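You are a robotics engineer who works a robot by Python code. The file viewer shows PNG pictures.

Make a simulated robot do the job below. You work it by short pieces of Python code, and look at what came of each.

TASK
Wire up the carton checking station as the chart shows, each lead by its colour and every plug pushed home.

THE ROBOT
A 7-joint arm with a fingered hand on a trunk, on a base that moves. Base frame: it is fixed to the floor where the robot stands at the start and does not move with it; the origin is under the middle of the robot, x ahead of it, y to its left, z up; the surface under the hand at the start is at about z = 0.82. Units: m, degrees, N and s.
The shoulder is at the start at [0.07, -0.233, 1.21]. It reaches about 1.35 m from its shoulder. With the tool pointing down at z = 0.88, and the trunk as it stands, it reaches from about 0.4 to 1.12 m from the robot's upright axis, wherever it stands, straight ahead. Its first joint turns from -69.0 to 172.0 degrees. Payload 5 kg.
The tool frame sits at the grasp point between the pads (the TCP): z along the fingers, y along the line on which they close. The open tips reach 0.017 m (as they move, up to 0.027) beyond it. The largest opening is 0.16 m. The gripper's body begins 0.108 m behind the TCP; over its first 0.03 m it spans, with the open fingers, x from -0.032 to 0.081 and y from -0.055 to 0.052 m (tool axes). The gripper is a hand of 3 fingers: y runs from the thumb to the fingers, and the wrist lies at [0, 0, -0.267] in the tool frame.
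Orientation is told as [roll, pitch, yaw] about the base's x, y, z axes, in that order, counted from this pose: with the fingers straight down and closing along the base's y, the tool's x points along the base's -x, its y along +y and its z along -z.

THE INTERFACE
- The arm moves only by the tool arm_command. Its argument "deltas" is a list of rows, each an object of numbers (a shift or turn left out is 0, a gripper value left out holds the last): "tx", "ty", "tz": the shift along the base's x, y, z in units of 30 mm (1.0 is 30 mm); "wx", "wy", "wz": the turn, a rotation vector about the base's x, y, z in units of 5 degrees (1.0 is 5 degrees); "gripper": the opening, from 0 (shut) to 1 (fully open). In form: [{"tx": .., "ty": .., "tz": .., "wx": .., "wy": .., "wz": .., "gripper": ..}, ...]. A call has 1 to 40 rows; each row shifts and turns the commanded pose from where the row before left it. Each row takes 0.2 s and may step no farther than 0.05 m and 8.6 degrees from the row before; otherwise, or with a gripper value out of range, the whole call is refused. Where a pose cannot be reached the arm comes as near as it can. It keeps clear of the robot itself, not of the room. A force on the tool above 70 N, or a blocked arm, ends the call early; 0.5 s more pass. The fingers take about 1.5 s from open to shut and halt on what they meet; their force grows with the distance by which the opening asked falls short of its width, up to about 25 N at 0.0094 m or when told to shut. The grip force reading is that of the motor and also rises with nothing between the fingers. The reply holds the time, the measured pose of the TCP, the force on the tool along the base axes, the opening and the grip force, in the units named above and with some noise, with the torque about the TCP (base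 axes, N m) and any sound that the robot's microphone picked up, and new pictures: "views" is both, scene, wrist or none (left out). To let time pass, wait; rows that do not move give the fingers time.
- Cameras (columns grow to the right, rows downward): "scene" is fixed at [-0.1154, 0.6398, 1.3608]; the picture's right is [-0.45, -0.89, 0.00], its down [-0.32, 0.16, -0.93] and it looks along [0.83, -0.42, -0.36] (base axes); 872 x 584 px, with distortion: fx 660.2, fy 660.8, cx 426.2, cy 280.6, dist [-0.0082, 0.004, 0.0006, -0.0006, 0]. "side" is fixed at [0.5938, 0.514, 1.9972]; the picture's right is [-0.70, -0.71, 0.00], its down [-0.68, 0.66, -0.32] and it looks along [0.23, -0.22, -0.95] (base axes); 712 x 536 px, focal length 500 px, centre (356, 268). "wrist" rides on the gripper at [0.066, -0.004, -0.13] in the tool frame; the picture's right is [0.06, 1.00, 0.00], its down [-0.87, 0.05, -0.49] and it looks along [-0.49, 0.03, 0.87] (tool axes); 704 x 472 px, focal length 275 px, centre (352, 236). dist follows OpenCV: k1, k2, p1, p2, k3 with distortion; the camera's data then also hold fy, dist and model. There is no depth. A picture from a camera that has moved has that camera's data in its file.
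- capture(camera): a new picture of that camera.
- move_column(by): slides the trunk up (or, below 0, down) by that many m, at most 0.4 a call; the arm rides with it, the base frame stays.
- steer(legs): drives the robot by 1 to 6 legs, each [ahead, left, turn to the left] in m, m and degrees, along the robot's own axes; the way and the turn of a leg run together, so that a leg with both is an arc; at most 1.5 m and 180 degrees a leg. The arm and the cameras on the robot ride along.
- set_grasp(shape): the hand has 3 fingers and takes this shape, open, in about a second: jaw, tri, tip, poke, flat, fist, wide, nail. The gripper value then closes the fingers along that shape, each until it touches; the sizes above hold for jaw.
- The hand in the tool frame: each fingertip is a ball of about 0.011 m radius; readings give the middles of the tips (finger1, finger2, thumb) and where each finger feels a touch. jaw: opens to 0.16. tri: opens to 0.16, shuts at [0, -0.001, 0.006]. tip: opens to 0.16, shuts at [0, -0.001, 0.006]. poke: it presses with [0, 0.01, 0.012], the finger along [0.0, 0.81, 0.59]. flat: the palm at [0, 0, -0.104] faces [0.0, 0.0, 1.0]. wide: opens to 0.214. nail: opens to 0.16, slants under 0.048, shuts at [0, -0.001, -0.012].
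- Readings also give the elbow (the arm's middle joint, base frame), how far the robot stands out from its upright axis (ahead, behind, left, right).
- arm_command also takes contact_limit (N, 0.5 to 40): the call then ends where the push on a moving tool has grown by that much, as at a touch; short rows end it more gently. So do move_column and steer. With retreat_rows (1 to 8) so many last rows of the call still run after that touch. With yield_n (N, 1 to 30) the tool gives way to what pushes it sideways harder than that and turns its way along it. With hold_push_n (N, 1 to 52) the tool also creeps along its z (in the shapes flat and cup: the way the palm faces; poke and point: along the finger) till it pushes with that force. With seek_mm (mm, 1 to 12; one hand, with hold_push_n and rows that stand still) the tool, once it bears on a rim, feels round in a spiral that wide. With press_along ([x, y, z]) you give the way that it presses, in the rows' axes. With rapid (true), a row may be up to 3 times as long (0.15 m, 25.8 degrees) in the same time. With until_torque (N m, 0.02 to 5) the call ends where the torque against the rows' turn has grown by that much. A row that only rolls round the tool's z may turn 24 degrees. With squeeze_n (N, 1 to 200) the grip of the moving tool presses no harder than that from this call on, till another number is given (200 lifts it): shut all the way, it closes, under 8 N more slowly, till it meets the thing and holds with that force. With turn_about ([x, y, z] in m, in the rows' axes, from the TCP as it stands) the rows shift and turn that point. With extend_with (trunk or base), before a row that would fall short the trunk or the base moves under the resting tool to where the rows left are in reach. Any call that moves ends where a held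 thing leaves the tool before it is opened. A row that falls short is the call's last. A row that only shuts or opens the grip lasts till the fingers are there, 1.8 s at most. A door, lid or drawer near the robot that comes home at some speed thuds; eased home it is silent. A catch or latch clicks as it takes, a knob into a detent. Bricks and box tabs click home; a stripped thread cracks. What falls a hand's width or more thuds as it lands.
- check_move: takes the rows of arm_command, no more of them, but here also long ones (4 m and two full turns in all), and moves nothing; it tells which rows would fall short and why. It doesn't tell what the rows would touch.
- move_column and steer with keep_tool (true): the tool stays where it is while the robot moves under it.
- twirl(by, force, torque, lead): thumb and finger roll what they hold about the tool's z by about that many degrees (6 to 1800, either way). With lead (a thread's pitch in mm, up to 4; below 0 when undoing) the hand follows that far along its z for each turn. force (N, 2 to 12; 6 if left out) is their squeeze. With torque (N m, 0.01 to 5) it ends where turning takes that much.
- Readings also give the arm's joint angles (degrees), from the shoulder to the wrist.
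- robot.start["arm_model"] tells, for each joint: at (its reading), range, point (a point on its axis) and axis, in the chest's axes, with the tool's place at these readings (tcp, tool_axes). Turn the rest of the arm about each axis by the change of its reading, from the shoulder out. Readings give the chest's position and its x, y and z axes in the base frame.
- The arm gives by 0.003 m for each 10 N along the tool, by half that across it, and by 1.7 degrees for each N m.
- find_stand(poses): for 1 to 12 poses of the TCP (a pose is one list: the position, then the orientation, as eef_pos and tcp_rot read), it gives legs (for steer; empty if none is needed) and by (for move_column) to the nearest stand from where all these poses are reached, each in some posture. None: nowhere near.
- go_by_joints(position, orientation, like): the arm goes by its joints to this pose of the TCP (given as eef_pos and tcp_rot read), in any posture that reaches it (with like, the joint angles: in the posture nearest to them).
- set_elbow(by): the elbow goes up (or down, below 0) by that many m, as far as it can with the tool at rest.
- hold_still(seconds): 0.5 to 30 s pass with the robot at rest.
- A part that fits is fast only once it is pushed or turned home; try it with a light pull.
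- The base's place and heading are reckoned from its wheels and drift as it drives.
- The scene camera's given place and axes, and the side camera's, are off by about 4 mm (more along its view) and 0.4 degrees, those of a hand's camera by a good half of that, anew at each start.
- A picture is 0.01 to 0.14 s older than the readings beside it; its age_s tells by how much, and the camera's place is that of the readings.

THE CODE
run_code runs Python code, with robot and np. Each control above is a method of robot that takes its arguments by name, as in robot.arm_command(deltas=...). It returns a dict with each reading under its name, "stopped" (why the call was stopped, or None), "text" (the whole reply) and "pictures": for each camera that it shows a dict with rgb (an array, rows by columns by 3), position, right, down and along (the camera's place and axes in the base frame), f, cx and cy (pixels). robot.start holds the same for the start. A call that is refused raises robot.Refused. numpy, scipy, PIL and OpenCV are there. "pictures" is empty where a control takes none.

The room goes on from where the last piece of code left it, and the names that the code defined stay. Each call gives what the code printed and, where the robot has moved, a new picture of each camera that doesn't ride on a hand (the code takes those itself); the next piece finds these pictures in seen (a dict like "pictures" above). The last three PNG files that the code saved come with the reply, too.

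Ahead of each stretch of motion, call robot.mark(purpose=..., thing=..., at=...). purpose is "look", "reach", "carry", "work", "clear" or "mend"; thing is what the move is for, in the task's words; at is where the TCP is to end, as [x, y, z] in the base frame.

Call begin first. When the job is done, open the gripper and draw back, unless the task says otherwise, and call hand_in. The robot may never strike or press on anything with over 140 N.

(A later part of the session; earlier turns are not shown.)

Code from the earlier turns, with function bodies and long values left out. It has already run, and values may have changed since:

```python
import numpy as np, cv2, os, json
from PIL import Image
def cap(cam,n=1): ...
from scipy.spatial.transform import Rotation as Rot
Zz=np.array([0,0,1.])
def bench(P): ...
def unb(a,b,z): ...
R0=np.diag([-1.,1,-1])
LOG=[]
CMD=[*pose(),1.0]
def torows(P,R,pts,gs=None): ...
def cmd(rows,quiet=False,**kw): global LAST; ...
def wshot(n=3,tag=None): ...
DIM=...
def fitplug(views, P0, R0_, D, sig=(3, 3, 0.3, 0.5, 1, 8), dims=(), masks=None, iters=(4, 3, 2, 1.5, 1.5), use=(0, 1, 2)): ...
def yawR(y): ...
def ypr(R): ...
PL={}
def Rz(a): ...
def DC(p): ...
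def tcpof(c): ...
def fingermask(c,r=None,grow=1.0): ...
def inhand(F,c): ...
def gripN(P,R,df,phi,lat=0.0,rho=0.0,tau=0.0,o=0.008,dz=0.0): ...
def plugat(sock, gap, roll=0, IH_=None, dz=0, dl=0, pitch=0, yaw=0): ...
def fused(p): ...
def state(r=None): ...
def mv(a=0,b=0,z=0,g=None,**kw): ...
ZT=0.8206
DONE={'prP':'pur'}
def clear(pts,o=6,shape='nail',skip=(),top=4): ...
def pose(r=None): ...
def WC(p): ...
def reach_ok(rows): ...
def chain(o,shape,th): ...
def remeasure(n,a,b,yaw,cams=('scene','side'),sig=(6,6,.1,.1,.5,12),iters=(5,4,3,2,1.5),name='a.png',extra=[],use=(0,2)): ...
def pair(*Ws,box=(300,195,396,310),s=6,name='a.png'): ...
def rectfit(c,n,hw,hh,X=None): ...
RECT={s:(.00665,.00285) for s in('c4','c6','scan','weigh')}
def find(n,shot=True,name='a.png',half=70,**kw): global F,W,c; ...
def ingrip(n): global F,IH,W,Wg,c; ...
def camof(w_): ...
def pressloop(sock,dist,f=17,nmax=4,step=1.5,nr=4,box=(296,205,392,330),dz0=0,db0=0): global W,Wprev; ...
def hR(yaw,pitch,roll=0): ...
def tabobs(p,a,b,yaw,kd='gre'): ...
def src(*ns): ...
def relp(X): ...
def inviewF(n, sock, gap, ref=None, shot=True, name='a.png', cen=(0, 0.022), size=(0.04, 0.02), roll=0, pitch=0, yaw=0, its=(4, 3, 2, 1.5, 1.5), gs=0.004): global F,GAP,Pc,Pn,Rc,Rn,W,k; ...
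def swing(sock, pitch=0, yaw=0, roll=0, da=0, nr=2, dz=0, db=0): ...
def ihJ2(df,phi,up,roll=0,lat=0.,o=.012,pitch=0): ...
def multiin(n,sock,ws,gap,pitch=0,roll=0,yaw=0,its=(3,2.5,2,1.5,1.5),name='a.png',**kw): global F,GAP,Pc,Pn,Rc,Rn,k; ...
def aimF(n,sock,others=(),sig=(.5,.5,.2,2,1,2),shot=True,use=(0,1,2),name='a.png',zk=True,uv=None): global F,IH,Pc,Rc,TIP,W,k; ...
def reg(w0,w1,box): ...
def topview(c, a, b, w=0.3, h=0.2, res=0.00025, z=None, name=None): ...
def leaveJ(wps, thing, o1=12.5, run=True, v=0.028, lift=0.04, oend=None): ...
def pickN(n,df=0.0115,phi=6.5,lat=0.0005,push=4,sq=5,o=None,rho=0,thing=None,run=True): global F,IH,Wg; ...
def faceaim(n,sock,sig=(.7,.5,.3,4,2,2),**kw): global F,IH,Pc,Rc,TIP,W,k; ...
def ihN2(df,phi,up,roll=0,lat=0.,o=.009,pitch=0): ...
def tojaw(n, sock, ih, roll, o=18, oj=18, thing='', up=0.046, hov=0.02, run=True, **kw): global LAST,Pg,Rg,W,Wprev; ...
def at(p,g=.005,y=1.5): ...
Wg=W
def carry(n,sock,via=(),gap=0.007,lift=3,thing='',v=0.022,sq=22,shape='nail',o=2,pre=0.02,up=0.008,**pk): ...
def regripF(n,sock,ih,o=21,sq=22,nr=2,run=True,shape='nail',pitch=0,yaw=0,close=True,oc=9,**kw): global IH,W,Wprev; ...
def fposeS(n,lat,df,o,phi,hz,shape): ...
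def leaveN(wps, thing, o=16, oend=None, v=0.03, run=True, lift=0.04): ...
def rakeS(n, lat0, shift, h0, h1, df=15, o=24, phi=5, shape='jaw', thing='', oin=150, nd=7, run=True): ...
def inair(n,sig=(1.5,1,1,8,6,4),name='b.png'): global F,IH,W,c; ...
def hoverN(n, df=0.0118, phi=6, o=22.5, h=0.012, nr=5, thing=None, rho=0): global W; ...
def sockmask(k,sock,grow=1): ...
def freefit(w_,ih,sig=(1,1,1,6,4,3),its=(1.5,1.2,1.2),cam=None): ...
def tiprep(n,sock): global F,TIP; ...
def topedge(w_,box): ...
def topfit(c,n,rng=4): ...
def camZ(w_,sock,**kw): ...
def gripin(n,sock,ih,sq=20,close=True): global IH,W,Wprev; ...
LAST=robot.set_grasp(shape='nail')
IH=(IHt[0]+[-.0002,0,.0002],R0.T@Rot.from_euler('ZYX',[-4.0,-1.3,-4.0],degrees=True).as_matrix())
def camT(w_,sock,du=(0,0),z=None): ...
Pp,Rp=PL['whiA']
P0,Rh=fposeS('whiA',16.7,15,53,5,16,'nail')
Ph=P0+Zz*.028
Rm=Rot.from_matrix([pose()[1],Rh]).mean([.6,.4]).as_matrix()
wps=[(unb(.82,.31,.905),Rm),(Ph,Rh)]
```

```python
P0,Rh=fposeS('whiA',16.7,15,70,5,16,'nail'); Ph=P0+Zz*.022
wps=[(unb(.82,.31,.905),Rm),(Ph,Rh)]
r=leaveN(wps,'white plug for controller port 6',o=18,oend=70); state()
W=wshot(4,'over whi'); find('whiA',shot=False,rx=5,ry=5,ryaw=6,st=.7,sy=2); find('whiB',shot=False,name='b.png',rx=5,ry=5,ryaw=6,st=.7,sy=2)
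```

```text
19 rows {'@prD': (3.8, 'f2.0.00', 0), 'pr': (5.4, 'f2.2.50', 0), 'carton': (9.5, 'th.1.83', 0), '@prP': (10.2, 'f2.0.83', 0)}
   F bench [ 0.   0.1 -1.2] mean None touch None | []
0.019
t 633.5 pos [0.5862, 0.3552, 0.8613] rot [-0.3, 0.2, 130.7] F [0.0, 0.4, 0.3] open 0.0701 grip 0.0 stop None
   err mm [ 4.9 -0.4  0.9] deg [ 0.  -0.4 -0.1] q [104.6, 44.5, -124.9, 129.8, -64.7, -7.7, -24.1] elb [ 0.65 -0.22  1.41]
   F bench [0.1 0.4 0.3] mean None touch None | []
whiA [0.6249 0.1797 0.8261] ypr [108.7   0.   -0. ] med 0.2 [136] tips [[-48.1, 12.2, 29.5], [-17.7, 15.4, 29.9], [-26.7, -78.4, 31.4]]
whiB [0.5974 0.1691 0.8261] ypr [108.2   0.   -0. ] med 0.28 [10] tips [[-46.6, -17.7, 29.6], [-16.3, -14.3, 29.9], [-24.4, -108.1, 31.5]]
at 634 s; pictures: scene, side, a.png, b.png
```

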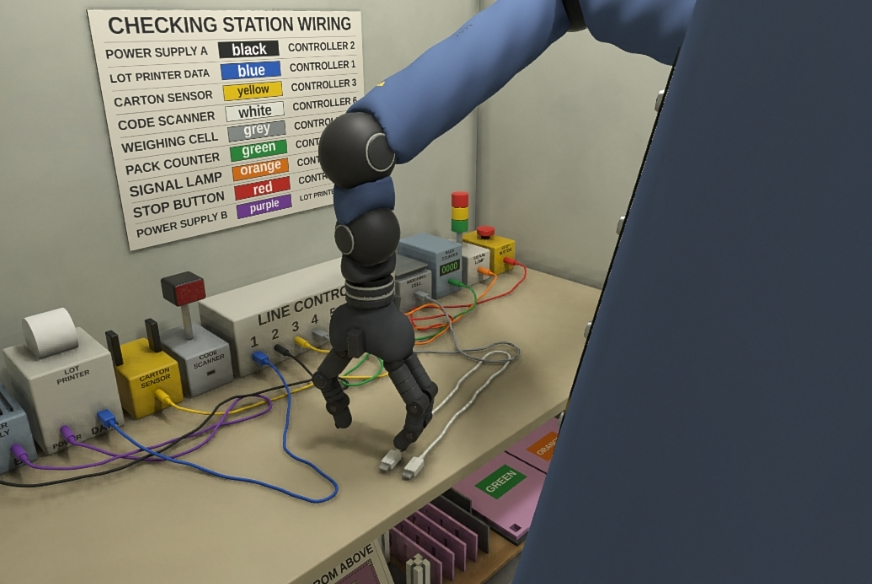

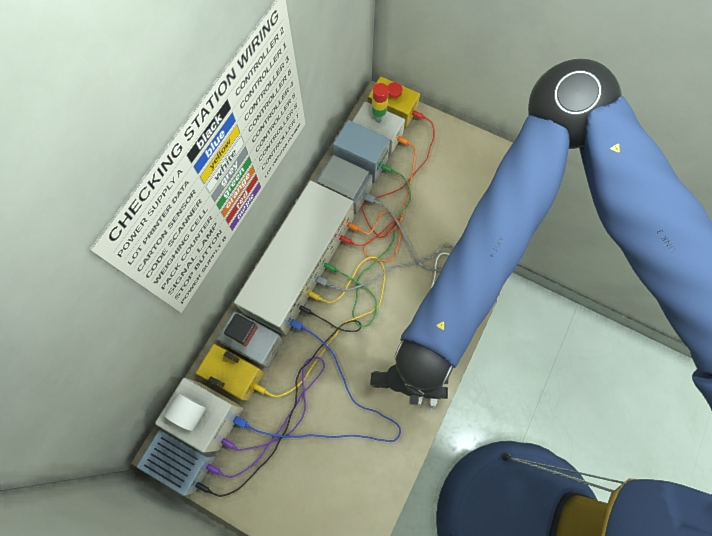

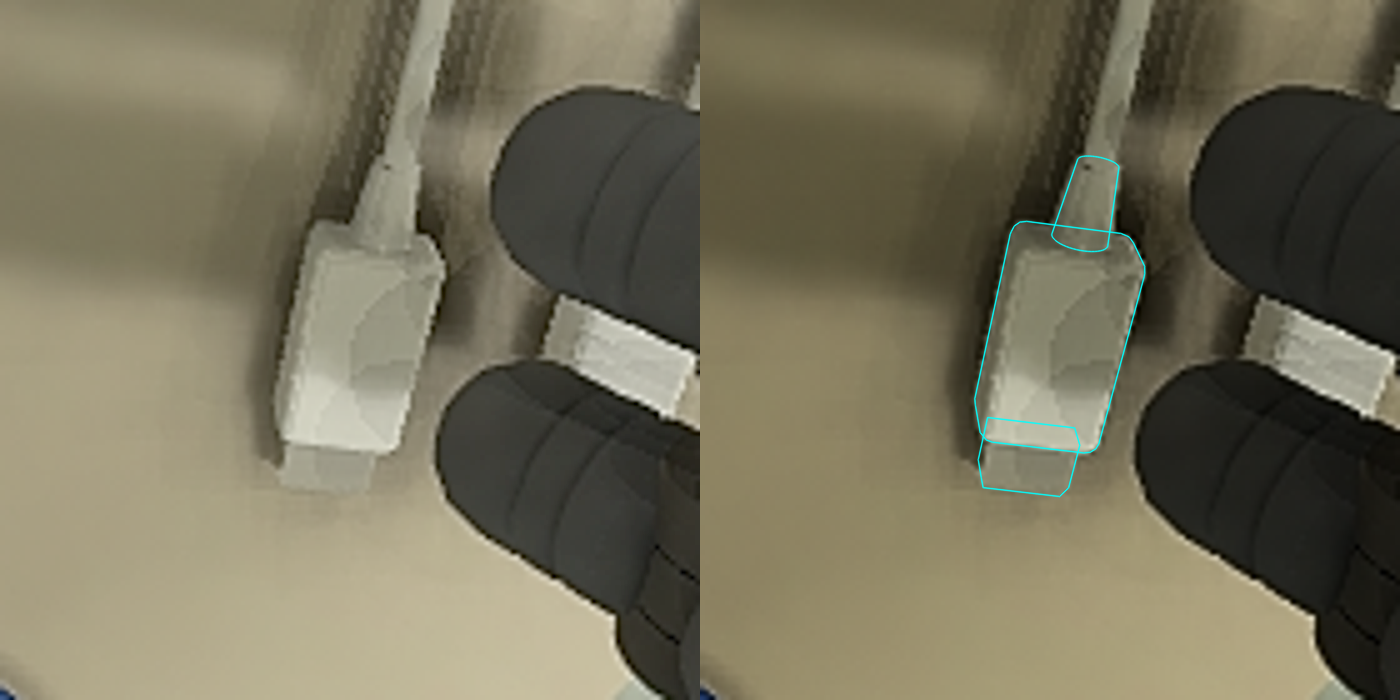

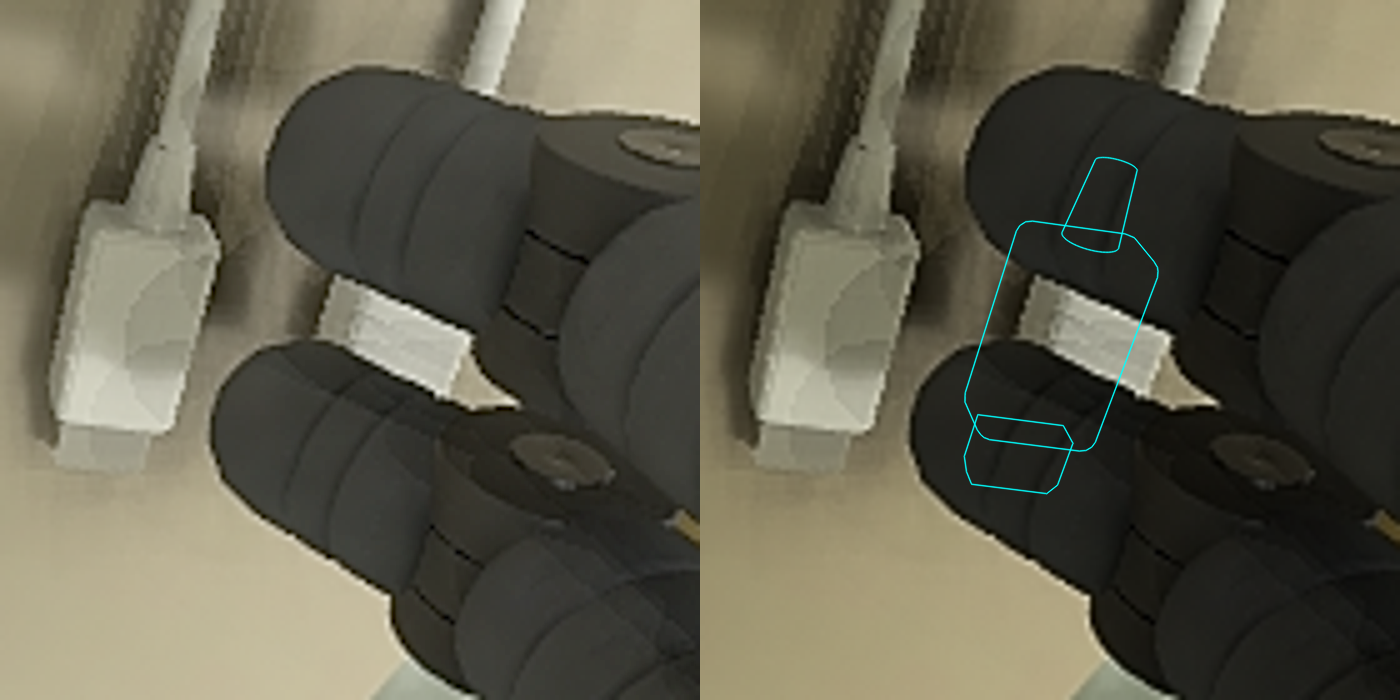

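```python
PL['whiB']=(PL['whiA'][0]+unb(-.0319,-.0107,0)-unb(0,0,0),yawR(108)); print(bench(PL['whiB'][0]))
print(LAST['fingertips'],LAST['opening'])
S=sorted({(round(r_['opening']*1000),round(np.mean([r_['fingertips'][0][1],r_['fingertips'][1][1]])*1000,1),round(np.mean([r_['fingertips'][0][2],r_['fingertips'][1][2]])*1000,1),round(r_['fingertips'][2][1]*1000,1),round(r_['fingertips'][2][2]*1000,1)) for _,_,r_ in LOG if r_.get('shape')=='nail' and r_['opening']>.02 and not r_.get('touch')})
print(S)
```

```text
[0.59298179 0.16903726 0.82612261]
[[0.0154, 0.0459, 0.0056], [-0.0151, 0.0468, 0.0052], [0.0007, -0.0461, 0.0042]] 0.0701
[(21, np.float64(20.4), np.float64(-12.5), -23.6, -13.5), (21, np.float64(20.4), np.float64(-11.3), -22.9, -13.2), (21, np.float64(21.0), np.float64(-11.9), -23.0, -13.4), (21, np.float64(21.1), np.float64(-11.6), -23.0, -13.4), (22, np.float64(20.3), np.float64(-12.7), -24.2, -13.2), (22, np.float64(20.6), np.float64(-11.9), -24.2, -14.0), (22, np.float64(21.2), np.float64(-11.8), -22.0, -13.6), (22, np.float64(21.7), np.float64(-12.2), -23.0, -12.8), (22, np.float64(21.9), np.float64(-12.0), -23.0, -12.9), (22, np.float64(22.0), np.float64(-12.3), -22.7, -14.0), (23, np.float64(22.2), np.float64(-10.9), -23.9, -13.1), (23, np.float64(22.4), np.float64(-11.8), -22.6, -13.5), (26, np.float64(20.8), np.float64(-11.1), -27.0, -12.7), (26, np.float64(22.0), np.float64(-11.8), -25.3, -13.4), (27, np.float64(22.5), np.float64(-12.2), -30.5, -13.2), (29, np.float64(24.7), np.float64(-11.2), -25.2, -13.3), (29, np.float64(25.0), np.float64(-12.6), -27.1, -13.7), (31, np.float64(23.7), np.float64(-12.0), -26.7, -13.2), (34, np.float64(27.2), np.float64(-12.1), -26.2, -13.8), (38, np.float64(23.2), np.float64(-12.4), -30.6, -12.9), (40, np.float64(23.2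), np.float64(-12.1), -31.6, -13.0), (53, np.float64(38.2), np.float64(-6.6), -39.0, -7.9), (56, np.float64(37.8), np.float64(-6.2), -39.2, -7.1), (56, np.float64(38.2), np.float64(-6.2), -39.9, -6.5), (56, np.float64(38.8), np.float64(-5.4), -39.9, -6.5), (56, np.float64(39.2), np.float64(-6.2), -40.0, -8.2), (70, np.float64(46.4), np.float64(5.4), -46.1, 4.2), (80, np.float64(50.2), np.float64(5.8), -51.8, 4.7), (80, np.float64(50.4), np.float64(6.0), -51.8, 4.7), (80, np.float64(50.4), np.float64(6.4), -51.9, 5.4), (110, np.float64(64.7), np.float64(6.0), -67.8, 4.8), (119, np.float64(70.3), np.float64(6.5), -72.1, 5.3), (150, np.float64(86.1), np.float64(5.8), -87.5, 4.7), (160, np.float64(90.8), np.float64(6.8), -92.4, 4.7)]
at 634 s; pictures: none, as the robot has not moved
```

```python
P,R=tcpof(fused(W)); CMD[0],CMD[1]=P,R; Pp,Rp=PL['whiA']; Y=yawR(ypr(Rp)[0]); Rh=Y@Rz(5)@R0; t2=np.array([-.015,.0463,.0055])
def fp(lat,h,df=15): X=Pp+Y@np.array([-df,lat,0])/1000; X[2]=ZT+h/1000; return X-Rh@t2,Rh
down=[fp(16.5,30),fp(16.7,22),fp(16.7,17.5),fp(16.7,16)]
rake=[fp(l,h) for l,h in((14,15.6),(9,13.5),(2,12.5),(-5,12.5),(-12,12.5),(-16.5,12.5),(-18,12.5))]
rows=torows(P,R,down+rake); assert reach_ok(rows)
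robot.mark(purpose='reach',thing='white plug for controller port 6',at=down[-1][0].tolist())
r=cmd(rows[:4],quiet=True); Fv=bench(np.array(r['wrist_force'],float)); print('down',Fv.round(1),r.get('touch'))
assert Fv[2]<6
robot.mark(purpose='work',thing='slide the white plug clear of its twin',at=rake[-1][0].tolist())
r=cmd(rows[4:]); state()
PL['whiA']=(Pp+Y@np.array([0,-.036,0]),yawR(103))
W=wshot(4,'raked whi'); find('whiA',shot=False,rx=6,ry=6,ryaw=14,st=.7,sy=2)
Image.fromarray(W['rgb'].astype(np.uint8)).resize((1056,708),Image.LANCZOS).save('b.png')
```

```text
down [0.1 1.1 0. ] None
t 636.2 pos [0.6096, 0.3761, 0.8381] rot [0.6, -0.1, 131.7] F [0.8, 0.2, 0.1] open 0.0701 grip 0.0 stop None
   err mm [-1.2 -1.3 -0.5] deg [-0.3  0.5  0.2] q [101.9, 42.4, -124.1, 124.3, -63.8, -6.6, -27.9] elb [ 0.66 -0.2   1.39]
   F bench [ 0.8 -0.1  0.1] mean None touch None | []
whiA [0.6619 0.1879 0.826 ] ypr [96.7  0.1  0. ] med 0.18 [157] tips [[-44.1, 9.2, 6.6], [-15.2, 19.1, 7.1], [-2.9, -74.3, 7.3]]
at 636 s; pictures: scene, side, a.png, b.png
```

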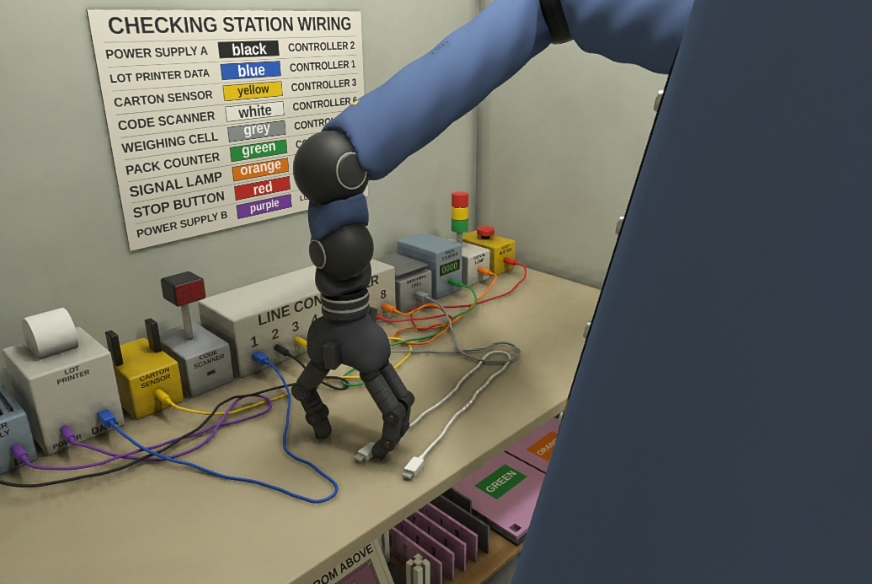

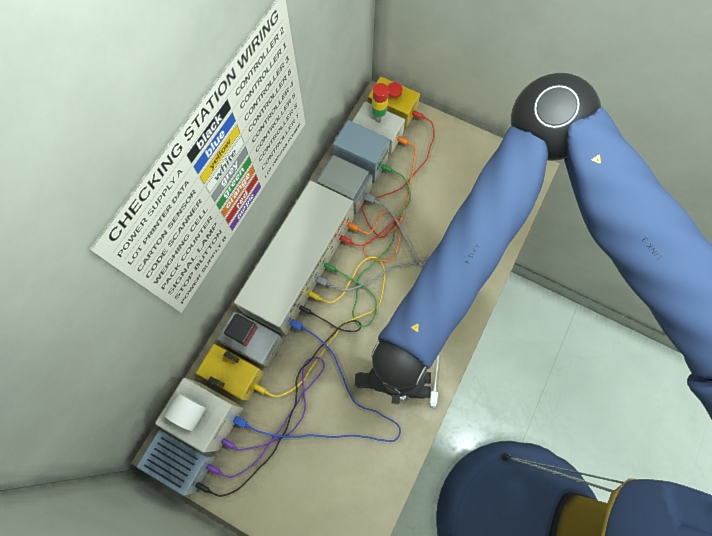

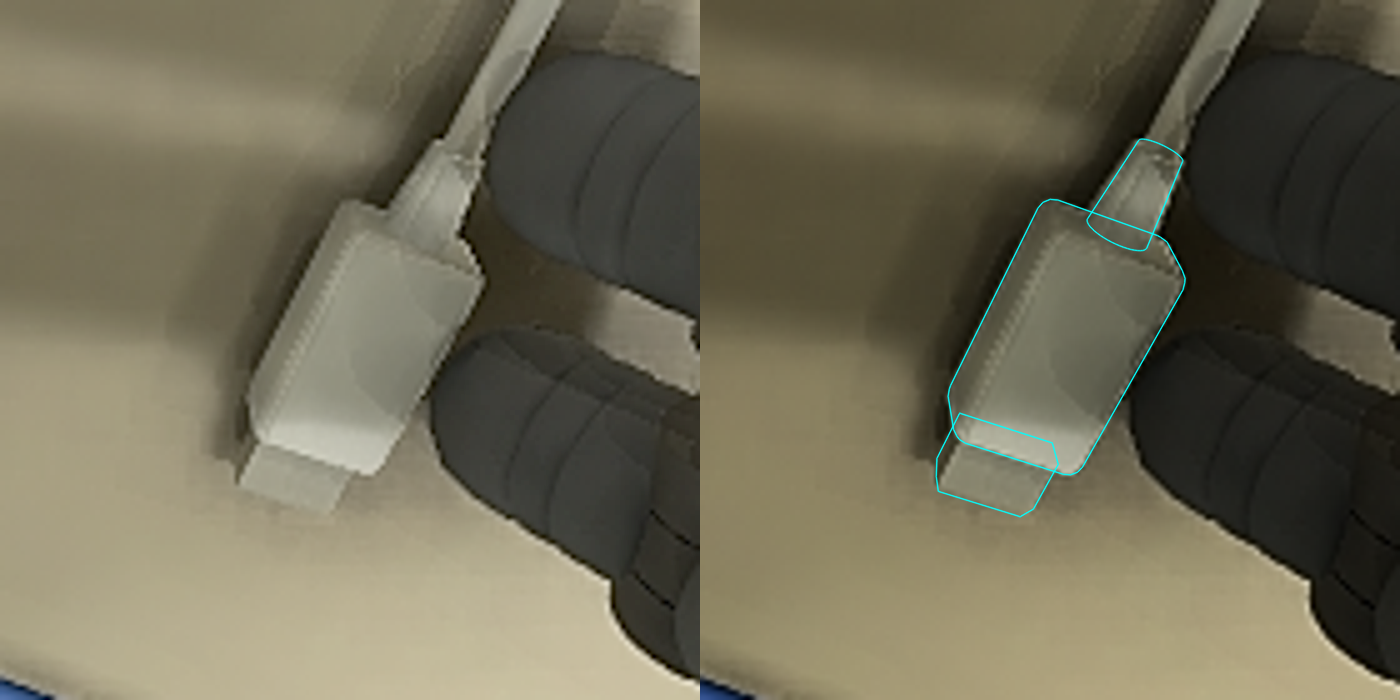

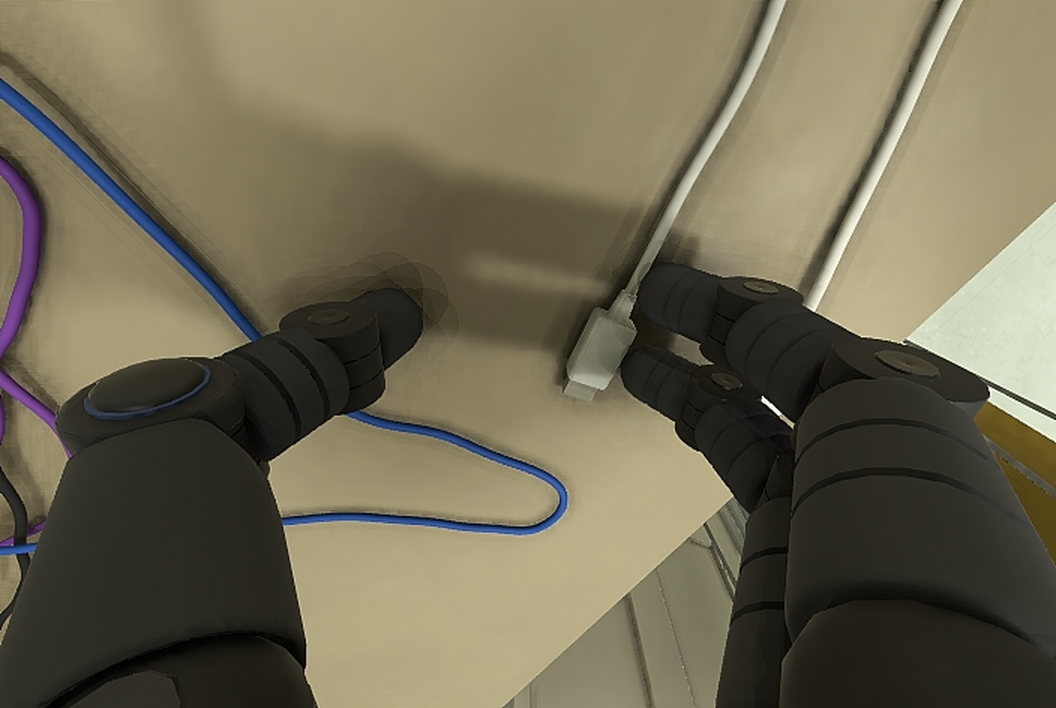

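```python
P,R=tcpof(fused(W)); CMD[0],CMD[1]=P,R; Pg,Rg=gripN(*PL['whiA'],.0118,6,lat=.0005)
print(clear([(Pg,Rg)],o=22.5,top=3))
robot.mark(purpose='reach',thing='white plug for controller port 6',at=Pg.tolist())
w_=Rot.from_matrix(Rg@R.T).as_rotvec(); pts=[(np.r_[(P+(Pg-P)*f)[:2],z],Rot.from_rotvec(w_*f).as_matrix()@R) for f,z in((.2,P[2]+.001),(.5,P[2]+.001),(.8,P[2]),(.97,P[2]-.003),(1,Pg[2]+.011))]
rows=torows(P,R,pts); rows[1]['gripper']=22.5/160
r=cmd(rows); state(); W=wshot(3,'low whiA'); find('whiA',shot=False,rx=3,ry=3,ryaw=4,st=.5,sy=2)
pickN('whiA',df=.0118,phi=6,sq=6,thing='white plug for controller port 6'); IHt=IH
```

```text
{'table': (-1.1, 'f2.0.00'), 'whiA': (4.1, 'th.0.00'), 'whiB': (4.1, 'f2.1.00')}
t 637.7 pos [0.5871, 0.3577, 0.8305] rot [-0.2, 0.1, 120.9] F [0.3, 0.2, 0.2] open 0.0254 grip 0.0 stop None
   err mm [1.6 1.3 1.3] deg [ 0.1 -0.2  0.4] q [101.4, 43.9, -124.9, 127.9, -63.7, -9.9, -15.3] elb [ 0.66 -0.21  1.39]
   F bench [0.3 0.1 0.2] mean None touch None | []
whiA [0.662  0.1888 0.8263] ypr [96.8  0.  -0. ] med 0.2 [163] tips [[-42.5, 18.4, 16.5], [-12.6, 23.1, 16.2], [-22.6, -26.1, 18.4]]
[[0.0144, 0.0212, -0.0118], [-0.015, 0.0206, -0.0119], [0.0, -0.0231, -0.0134]]
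down [0.5865, 0.3559, 0.8179] [-0.2, 0.7, 4.7] [[0.0156, 0.0195, -0.0023], [-0.0162, 0.0185, -0.0016], [0.0001, -0.0235, -0.001]]
t 640.2 pos [0.5867, 0.3558, 0.8177] rot [0.0, 0.1, 120.3] F [-0.3, 0.1, 3.8] open 0.0111 grip 0.1 stop None
   err mm [ 0.5 -1.3 -1.5] deg [-0.1 -0.  -0.3] q [100.2, 43.9, -125.1, 127.3, -63.2, -10.7, -15.4] elb [ 0.65 -0.21  1.38]
   F bench [-0.3  0.2  3.8] mean [-0.46, 0.07, 3.35] touch [[0.0152, 0.0095, -0.003], [-0.0156, 0.0135, -0.0042], [-0.0001, -0.0154, -0.0088]] | []
[[0.0149, 0.0109, -0.012], [-0.0154, 0.016, -0.0114], [-0.0007, -0.0201, -0.0147]]
whiA ypr [ 1.032e+02  1.000e-01 -0.000e+00] med 0.21 [102] tips [[-40.4, 13.0, 4.2], [-10.1, 17.7, 3.6], [-25.2, -18.2, 6.9]]
in hand [-25.7  -1.5  -7.8] [0.7 0.1 0. ]
at 640 s; pictures: scene, side, a.png, b.png
```

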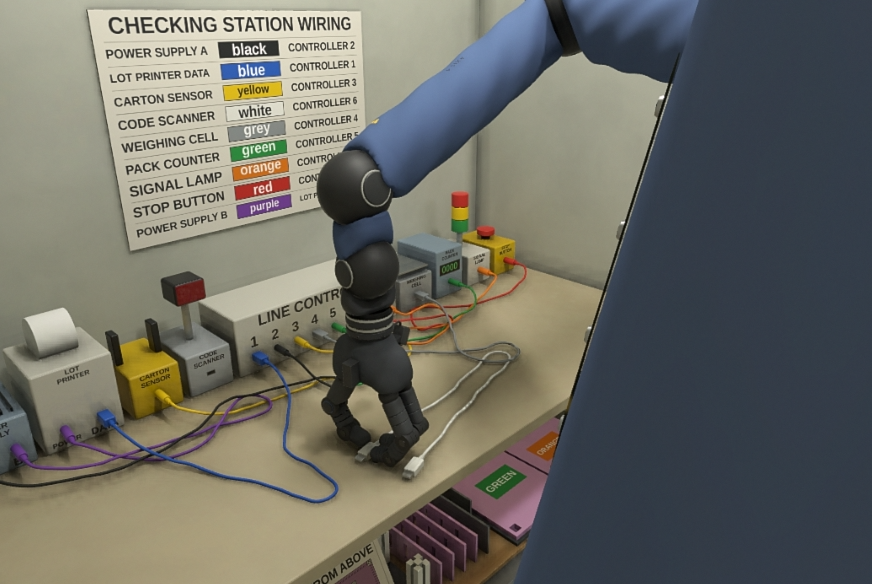

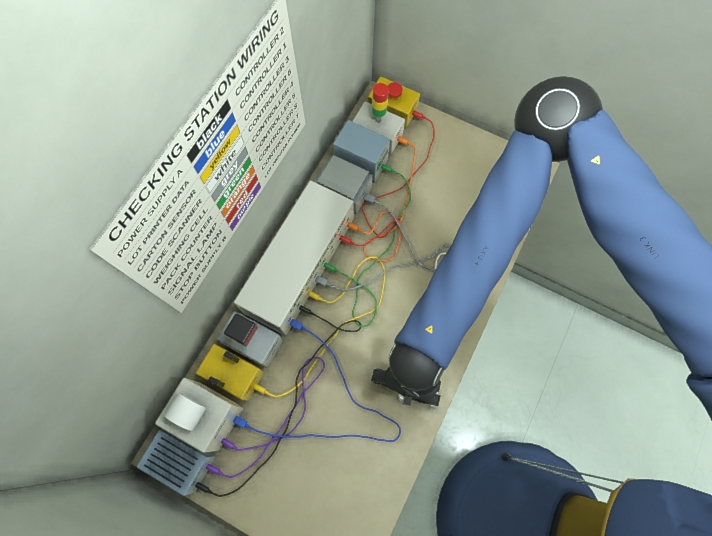

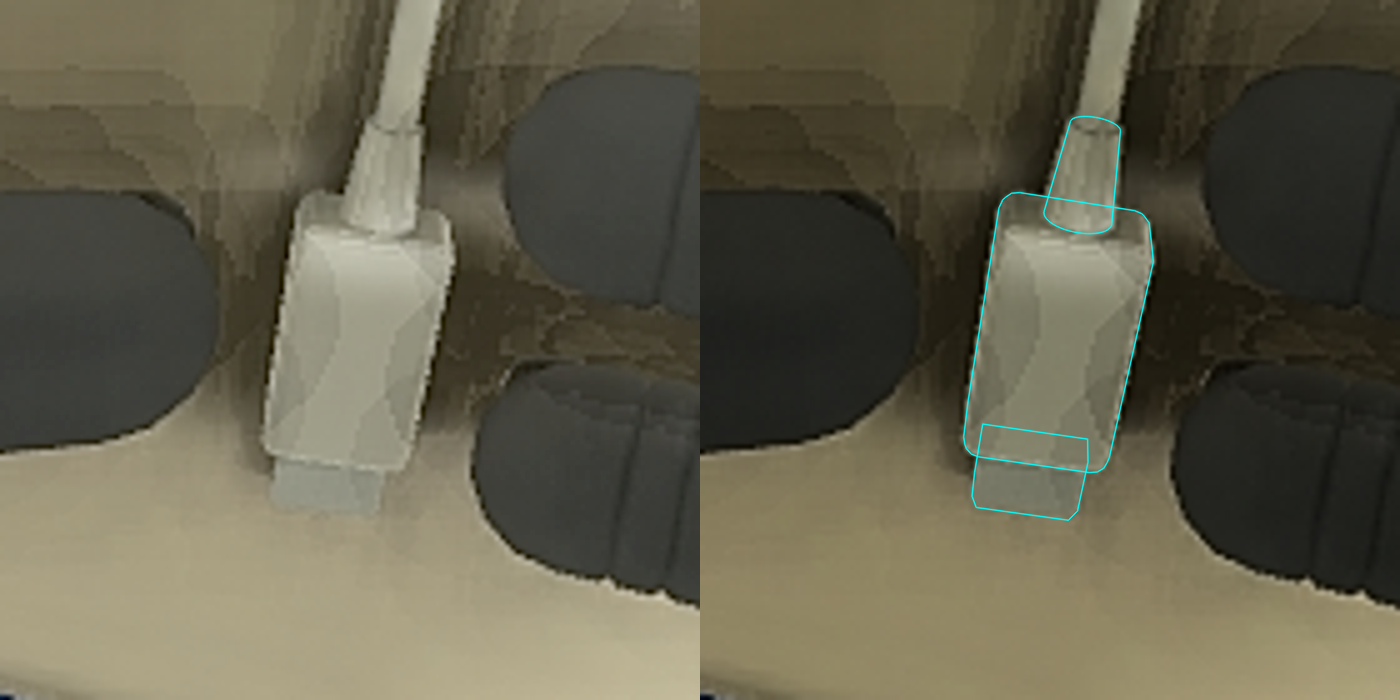

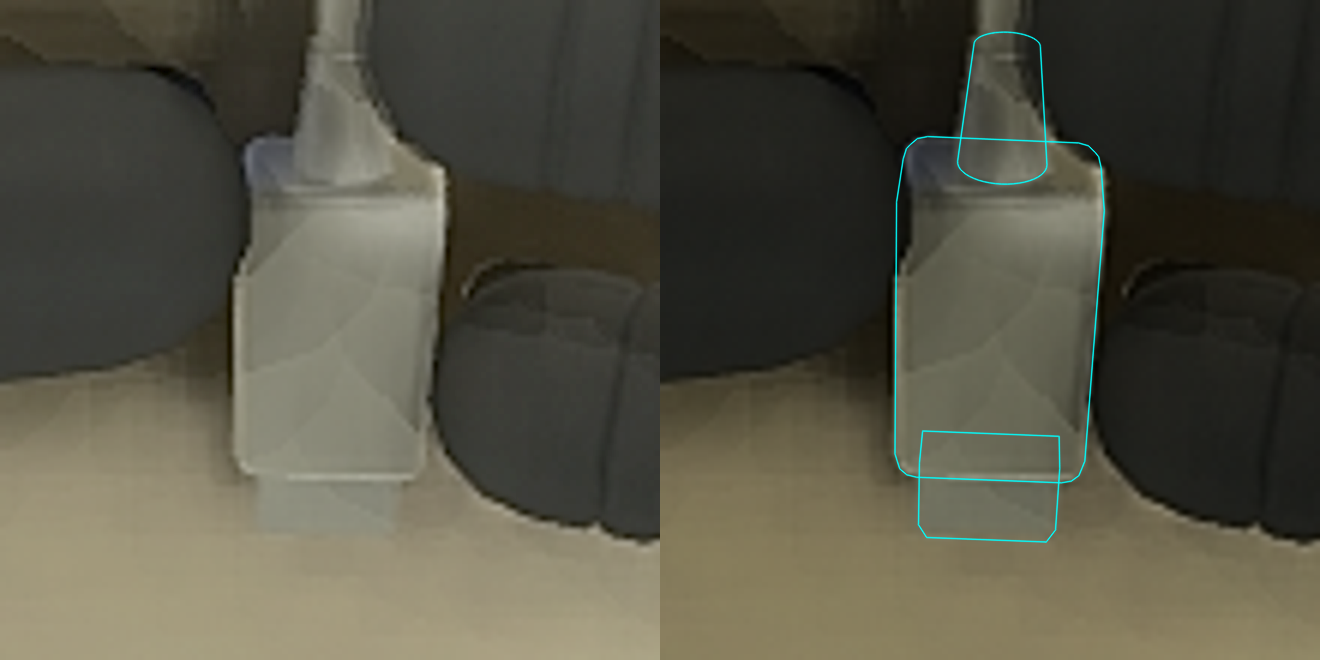

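```python
r=cmd([dict(gripper=0),{},{}],hold_push_n=3,squeeze_n=6); state(); print(r['fingertips'])
ingrip('whiA'); IHt=IH
```

```text
t 641.2 pos [0.5849, 0.3557, 0.8186] rot [-0.1, 0.1, 120.3] F [-0.3, 0.9, 3.0] open 0.0085 grip 5.7 stop None
   err mm [-1.3 -0.8 -0.6] deg [-0.  -0.1 -0.3] q [100.2, 43.9, -125.1, 127.3, -63.2, -10.8, -15.5] elb [ 0.65 -0.21  1.38]
   F bench [-0.   0.9  3. ] mean [0.03, 0.3, 3.05] touch [[0.013, 0.004, -0.0059], [-0.0154, 0.0081, -0.0108], [0.0006, -0.0102, -0.0118]] | []
[[0.0148, 0.01, -0.0124], [-0.0154, 0.016, -0.0114], [-0.0008, -0.0177, -0.0132]]
whiA ypr [ 1.025e+02  1.000e-01 -0.000e+00] med 0.18 [86] tips [[-40.7, 10.7, 4.8], [-10.5, 16.7, 3.8], [-25.1, -17.0, 5.6]]
in hand [-25.9  -0.7  -7.6] [-0.   0.   0.1]
at 642 s; pictures: scene, side, b.png
```

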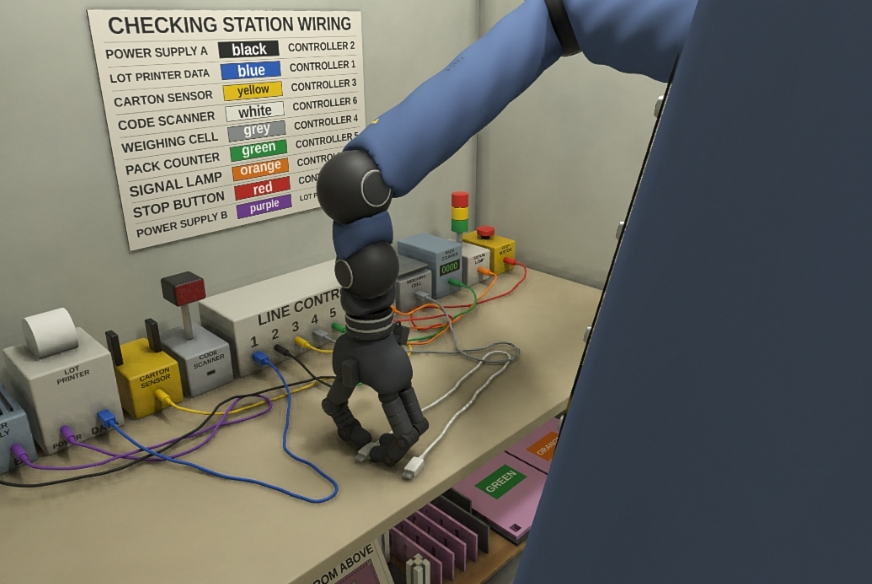

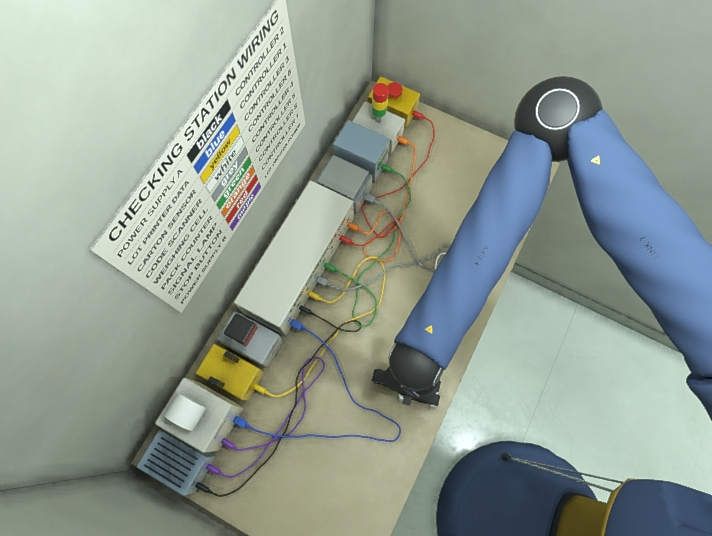

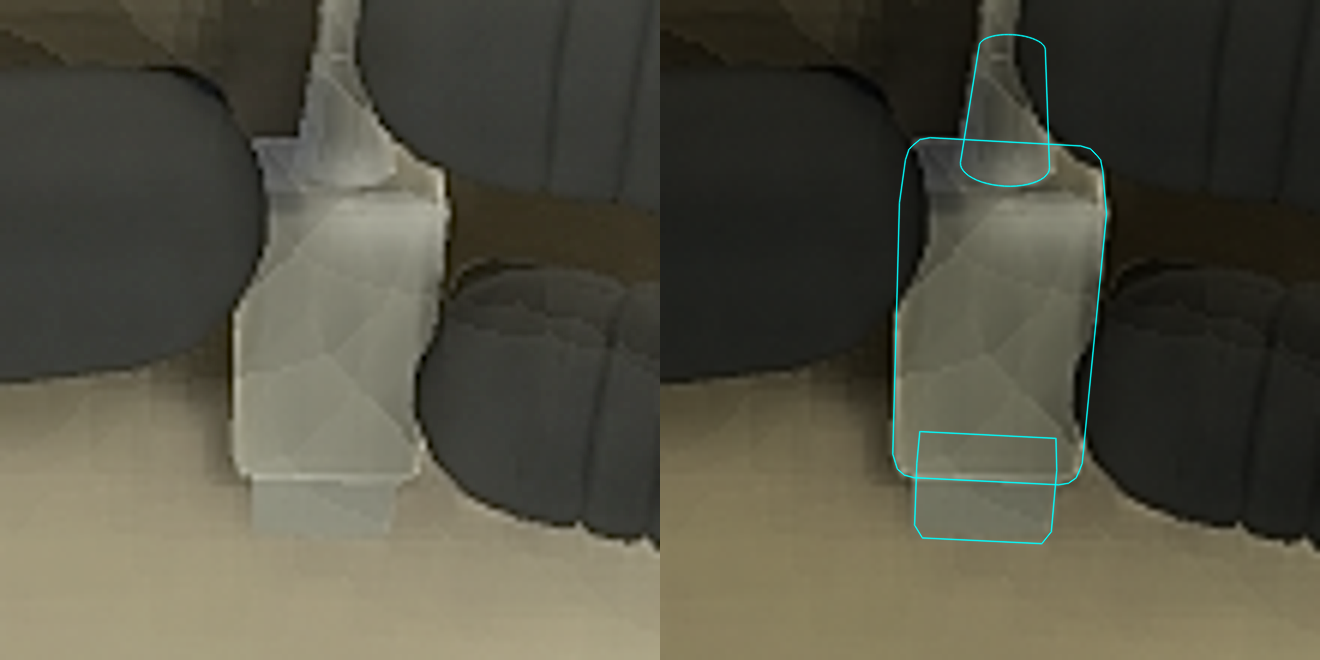

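```python
P1,R1=plugat('scan',DIM['whi']['pl']+.010)
robot.mark(purpose='carry',thing='white plug, first to the scanner socket to change the grip there',at=P1.tolist())
CMD[0],CMD[1]=pose()
r=cmd([mv(z=8),mv(z=8),mv(z=8)]); state(); print(r['fingertips'])
def freefit(w_,ih,sig=(1,1,1,6,4,3),its=(1.5,1.2,1.2),cam=None,kind='whi'):
    c_=cam or fused(w_); P_,R_=tcpof(c_); D=DIM[kind]
    f_=fitplug([c_],P_+R_@ih[0],R_@ih[1],D,sig=sig,masks=[fingermask(c_,w_['r'])],use=(0,1,2),iters=its); ih2=inhand(f_,c_)
    print(w_['tag'],(ih2[0]*1000).round(1),Rot.from_matrix(R0@ih2[1]).as_euler('ZYX',degrees=True).round(1),round(f_['med'],2),f_['sd'],'tip',((ih2[0]+ih2[1][:,0]*D['pl'])*1000).round(1)); return ih2
i1=freefit(Wg,IHt); inair('whiA',sig=(1,1,1,6,4,3)); i2=freefit(W,IHt); pair(Wg,W,box=(310,200,390,320))
```

```text
t 642.5 pos [0.5874, 0.3567, 0.8426] rot [-0.1, 0.1, 120.3] F [0.1, -1.2, -0.3] open 0.008 grip 5.9 stop None
   err mm [2.7 0.2 0. ] deg [0. 0. 0.] q [102.1, 44.5, -123.9, 128.6, -64.8, -8.9, -14.4] elb [ 0.65 -0.22  1.39]
   F bench [-0.3 -1.2 -0.3] mean None touch [[0.012, 0.002, -0.008], [-0.0156, 0.0065, -0.0126], [0.0003, -0.0074, -0.0135]] | []
[[0.0148, 0.01, -0.0124], [-0.0154, 0.016, -0.0114], [-0.0008, -0.0177, -0.0132]]
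grip whiA [-25.5  -0.8  -8.1] [ 0.2 -0.1 -4.4] 0.09 [0.43 0.08 0.49 1.29 1.47 0.26] tip [-34.3  -0.8  -8.1]
in hand [-25.5  -0.4  -7.3] [ 0.5 -1.7 -3.3] 0.12 tips [[-40.1, 10.4, 6.9], [-9.9, 16.2, 5.3], [-24.7, -17.5, 5.6]]
air whiA [-25.5  -0.9  -7.4] [-0.5 -1.2 -5.3] 0.21 [0.53 0.13 0.65 1.49 1.45 0.37] tip [-34.3  -1.   -7.6]
at 643 s; pictures: scene, side, b.png, a.png
```

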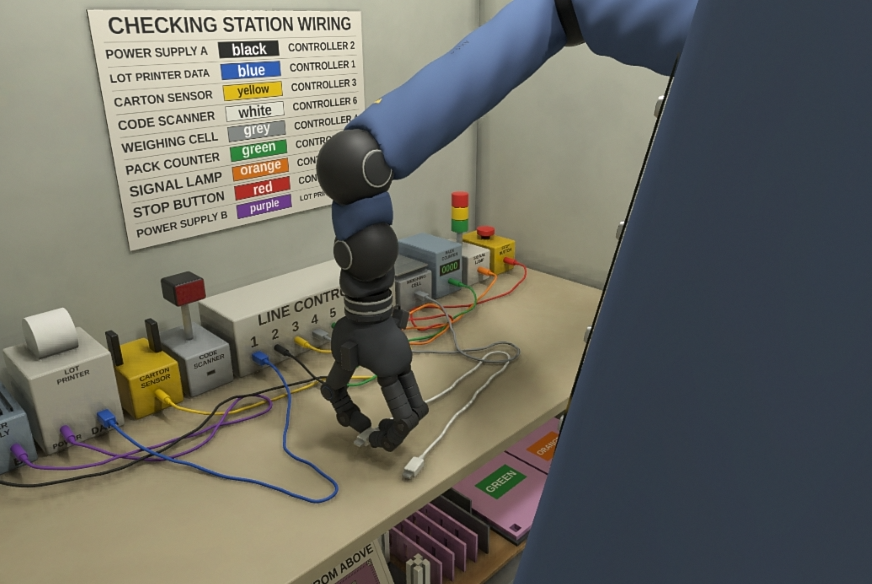

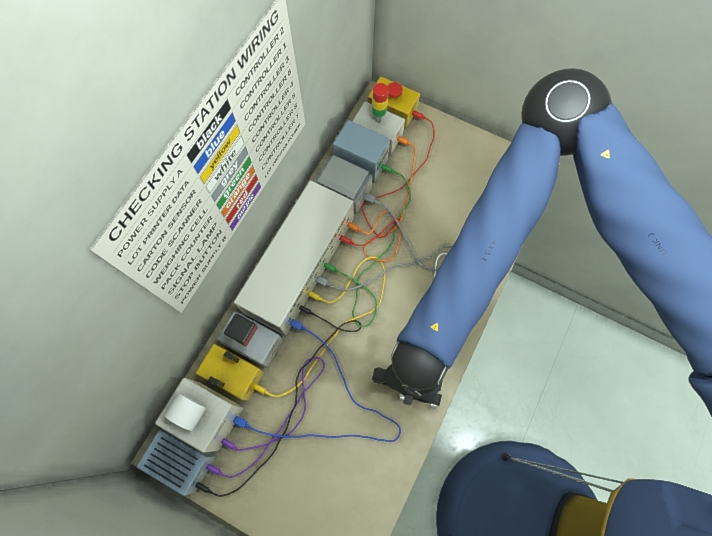

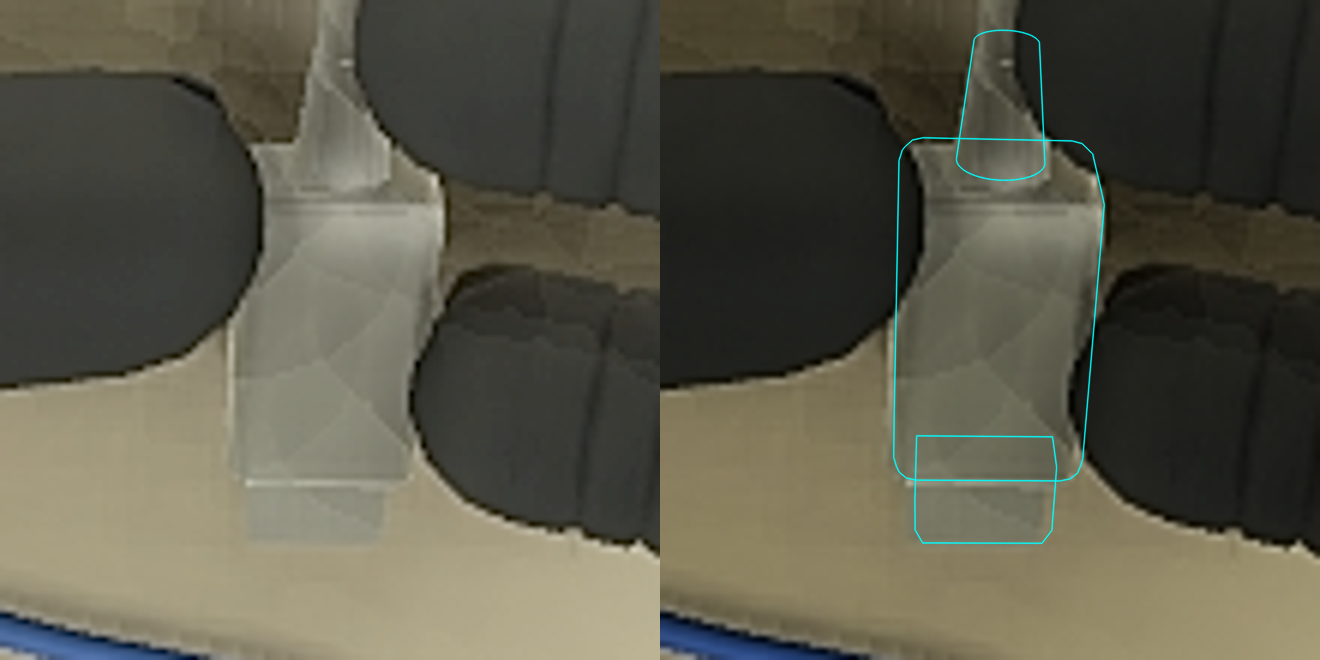

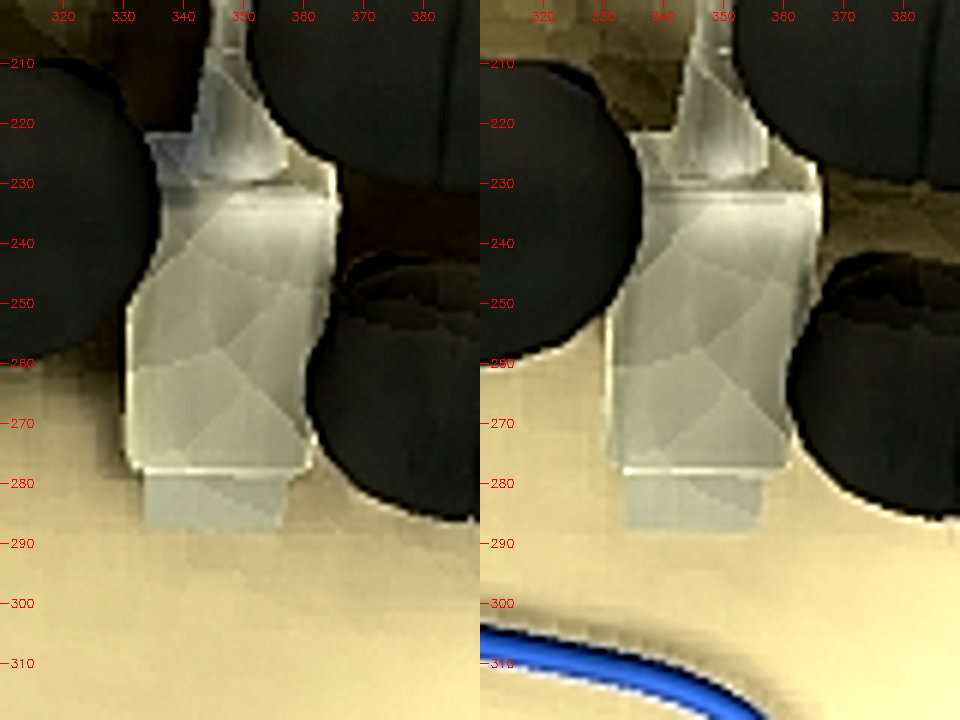

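```python
IH=(np.array([-.0256,-.0008,-.0076]),R0.T@Rot.from_euler('ZYX',[-.3,-1.2,-4.3],degrees=True).as_matrix()); IHb=IH
for y_ in (0,2): print(clear([plugat('scan',.005,yaw=y_,pitch=-1)],o=9,skip=['whiA']),clear([plugat('scan',.005,yaw=y_,pitch=-1)],o=18,skip=['whiA']))
r=carry('whiA','scan',via=[(unb(.76,.195,.884),.5),(unb(.885,.23,.884),.95)],gap=.010,lift=0,sq=6,o=9,pre=.005,up=.02,thing='white plug, first to the scanner socket to change the grip there',pitch=-1,yaw=1.5,v=.026)
W=wshot(5,'aim scan'); Wa=W; k=camof(W); u_=rectfit(k,'scan',*RECT['scan']); duS=u_-topfit(k,'scan'); print(duS,pose()[0][2],tcpof(WC(W))[0][2],CMD[0][2])
z_=np.mean([pose()[0][2],tcpof(WC(W))[0][2],CMD[0][2]]); k=camT(W,'scan',duS,z=z_); Pc,Rc=tcpof(k)
i3=freefit(W,IHb,its=(1.2,1.,.8)); tiprep('whiA','scan')
```

```text
{'carton': (3.8, 'f2.1.67'), 'scan': (4.9, 'f2.0.83'), '@c1': (14.9, 'th.1.33'), 'ctl': (15.0, 'th.2.50')} {'carton': (3.9, 'f2.1.67'), 'scan': (5.0, 'f2.0.67'), '@c1': (11.9, 'th.1.33'), 'ctl': (15.0, 'th.2.50')}
{'carton': (5.7, 'f2.1.67'), 'scan': (5.7, 'f2.0.00'), 'ctl': (13.1, 'th.2.50'), '@c1': (14.1, 'th.1.33')} {'carton': (5.8, 'f2.1.67'), 'scan': (5.9, 'f2.0.00'), '@c1': (11.2, 'th.1.33'), 'ctl': (13.0, 'th.2.50')}
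20 rows {'@c1': (18.2, 'th.1.33'), 'carton': (19.0, 'f2.1.67'), 'scan': (19.4, 'f2.0.00'), 'ctl': (27.4, 'th.2.50')} end {'@c1': (18.2, 'th.1.33'), 'carton': (19.0, 'f2.1.67'), 'scan': (19.4, 'f2.0.00'), 'table': (23.8, 'th.0.00')}
t 647.0 pos [0.8076, 0.5045, 0.8408] rot [4.5, 0.2, 19.8] F [0.5, -0.4, 0.0] open 0.0078 grip 5.7 stop None
   err mm [-2.9 -1.4 -3.3] deg [0.2 0.1 0.1] q [95.5, 34.5, -113.5, 91.8, -65.5, 5.7, 63.8] elb [ 0.7  -0.13  1.35]
   F bench [ 0.4 -0.5  0. ] mean None touch [[0.0116, 0.0022, -0.008], [-0.0145, 0.0071, -0.0119], [0.0005, -0.0082, -0.0111]] | []
[[0.0148, 0.01, -0.0124], [-0.0154, 0.016, -0.0114], [-0.0008, -0.0177, -0.0132]]
[0.  0.2] 0.8408 0.843324415057339 0.8440592206464126
aim scan [-25.9  -1.   -8. ] [-0.3 -0.1 -4.3] 0.1 [0.52 0.09 0.65 1.31 1.86 0.35] tip [-34.7  -1.1  -8. ]
tip rel socket [-10.2  -1.2  -1.2] ypr [ 1.6 -1.   0.2] cam-arm [ 2.7 -0.   1.9]
at 648 s; pictures: scene, side, a.png
```

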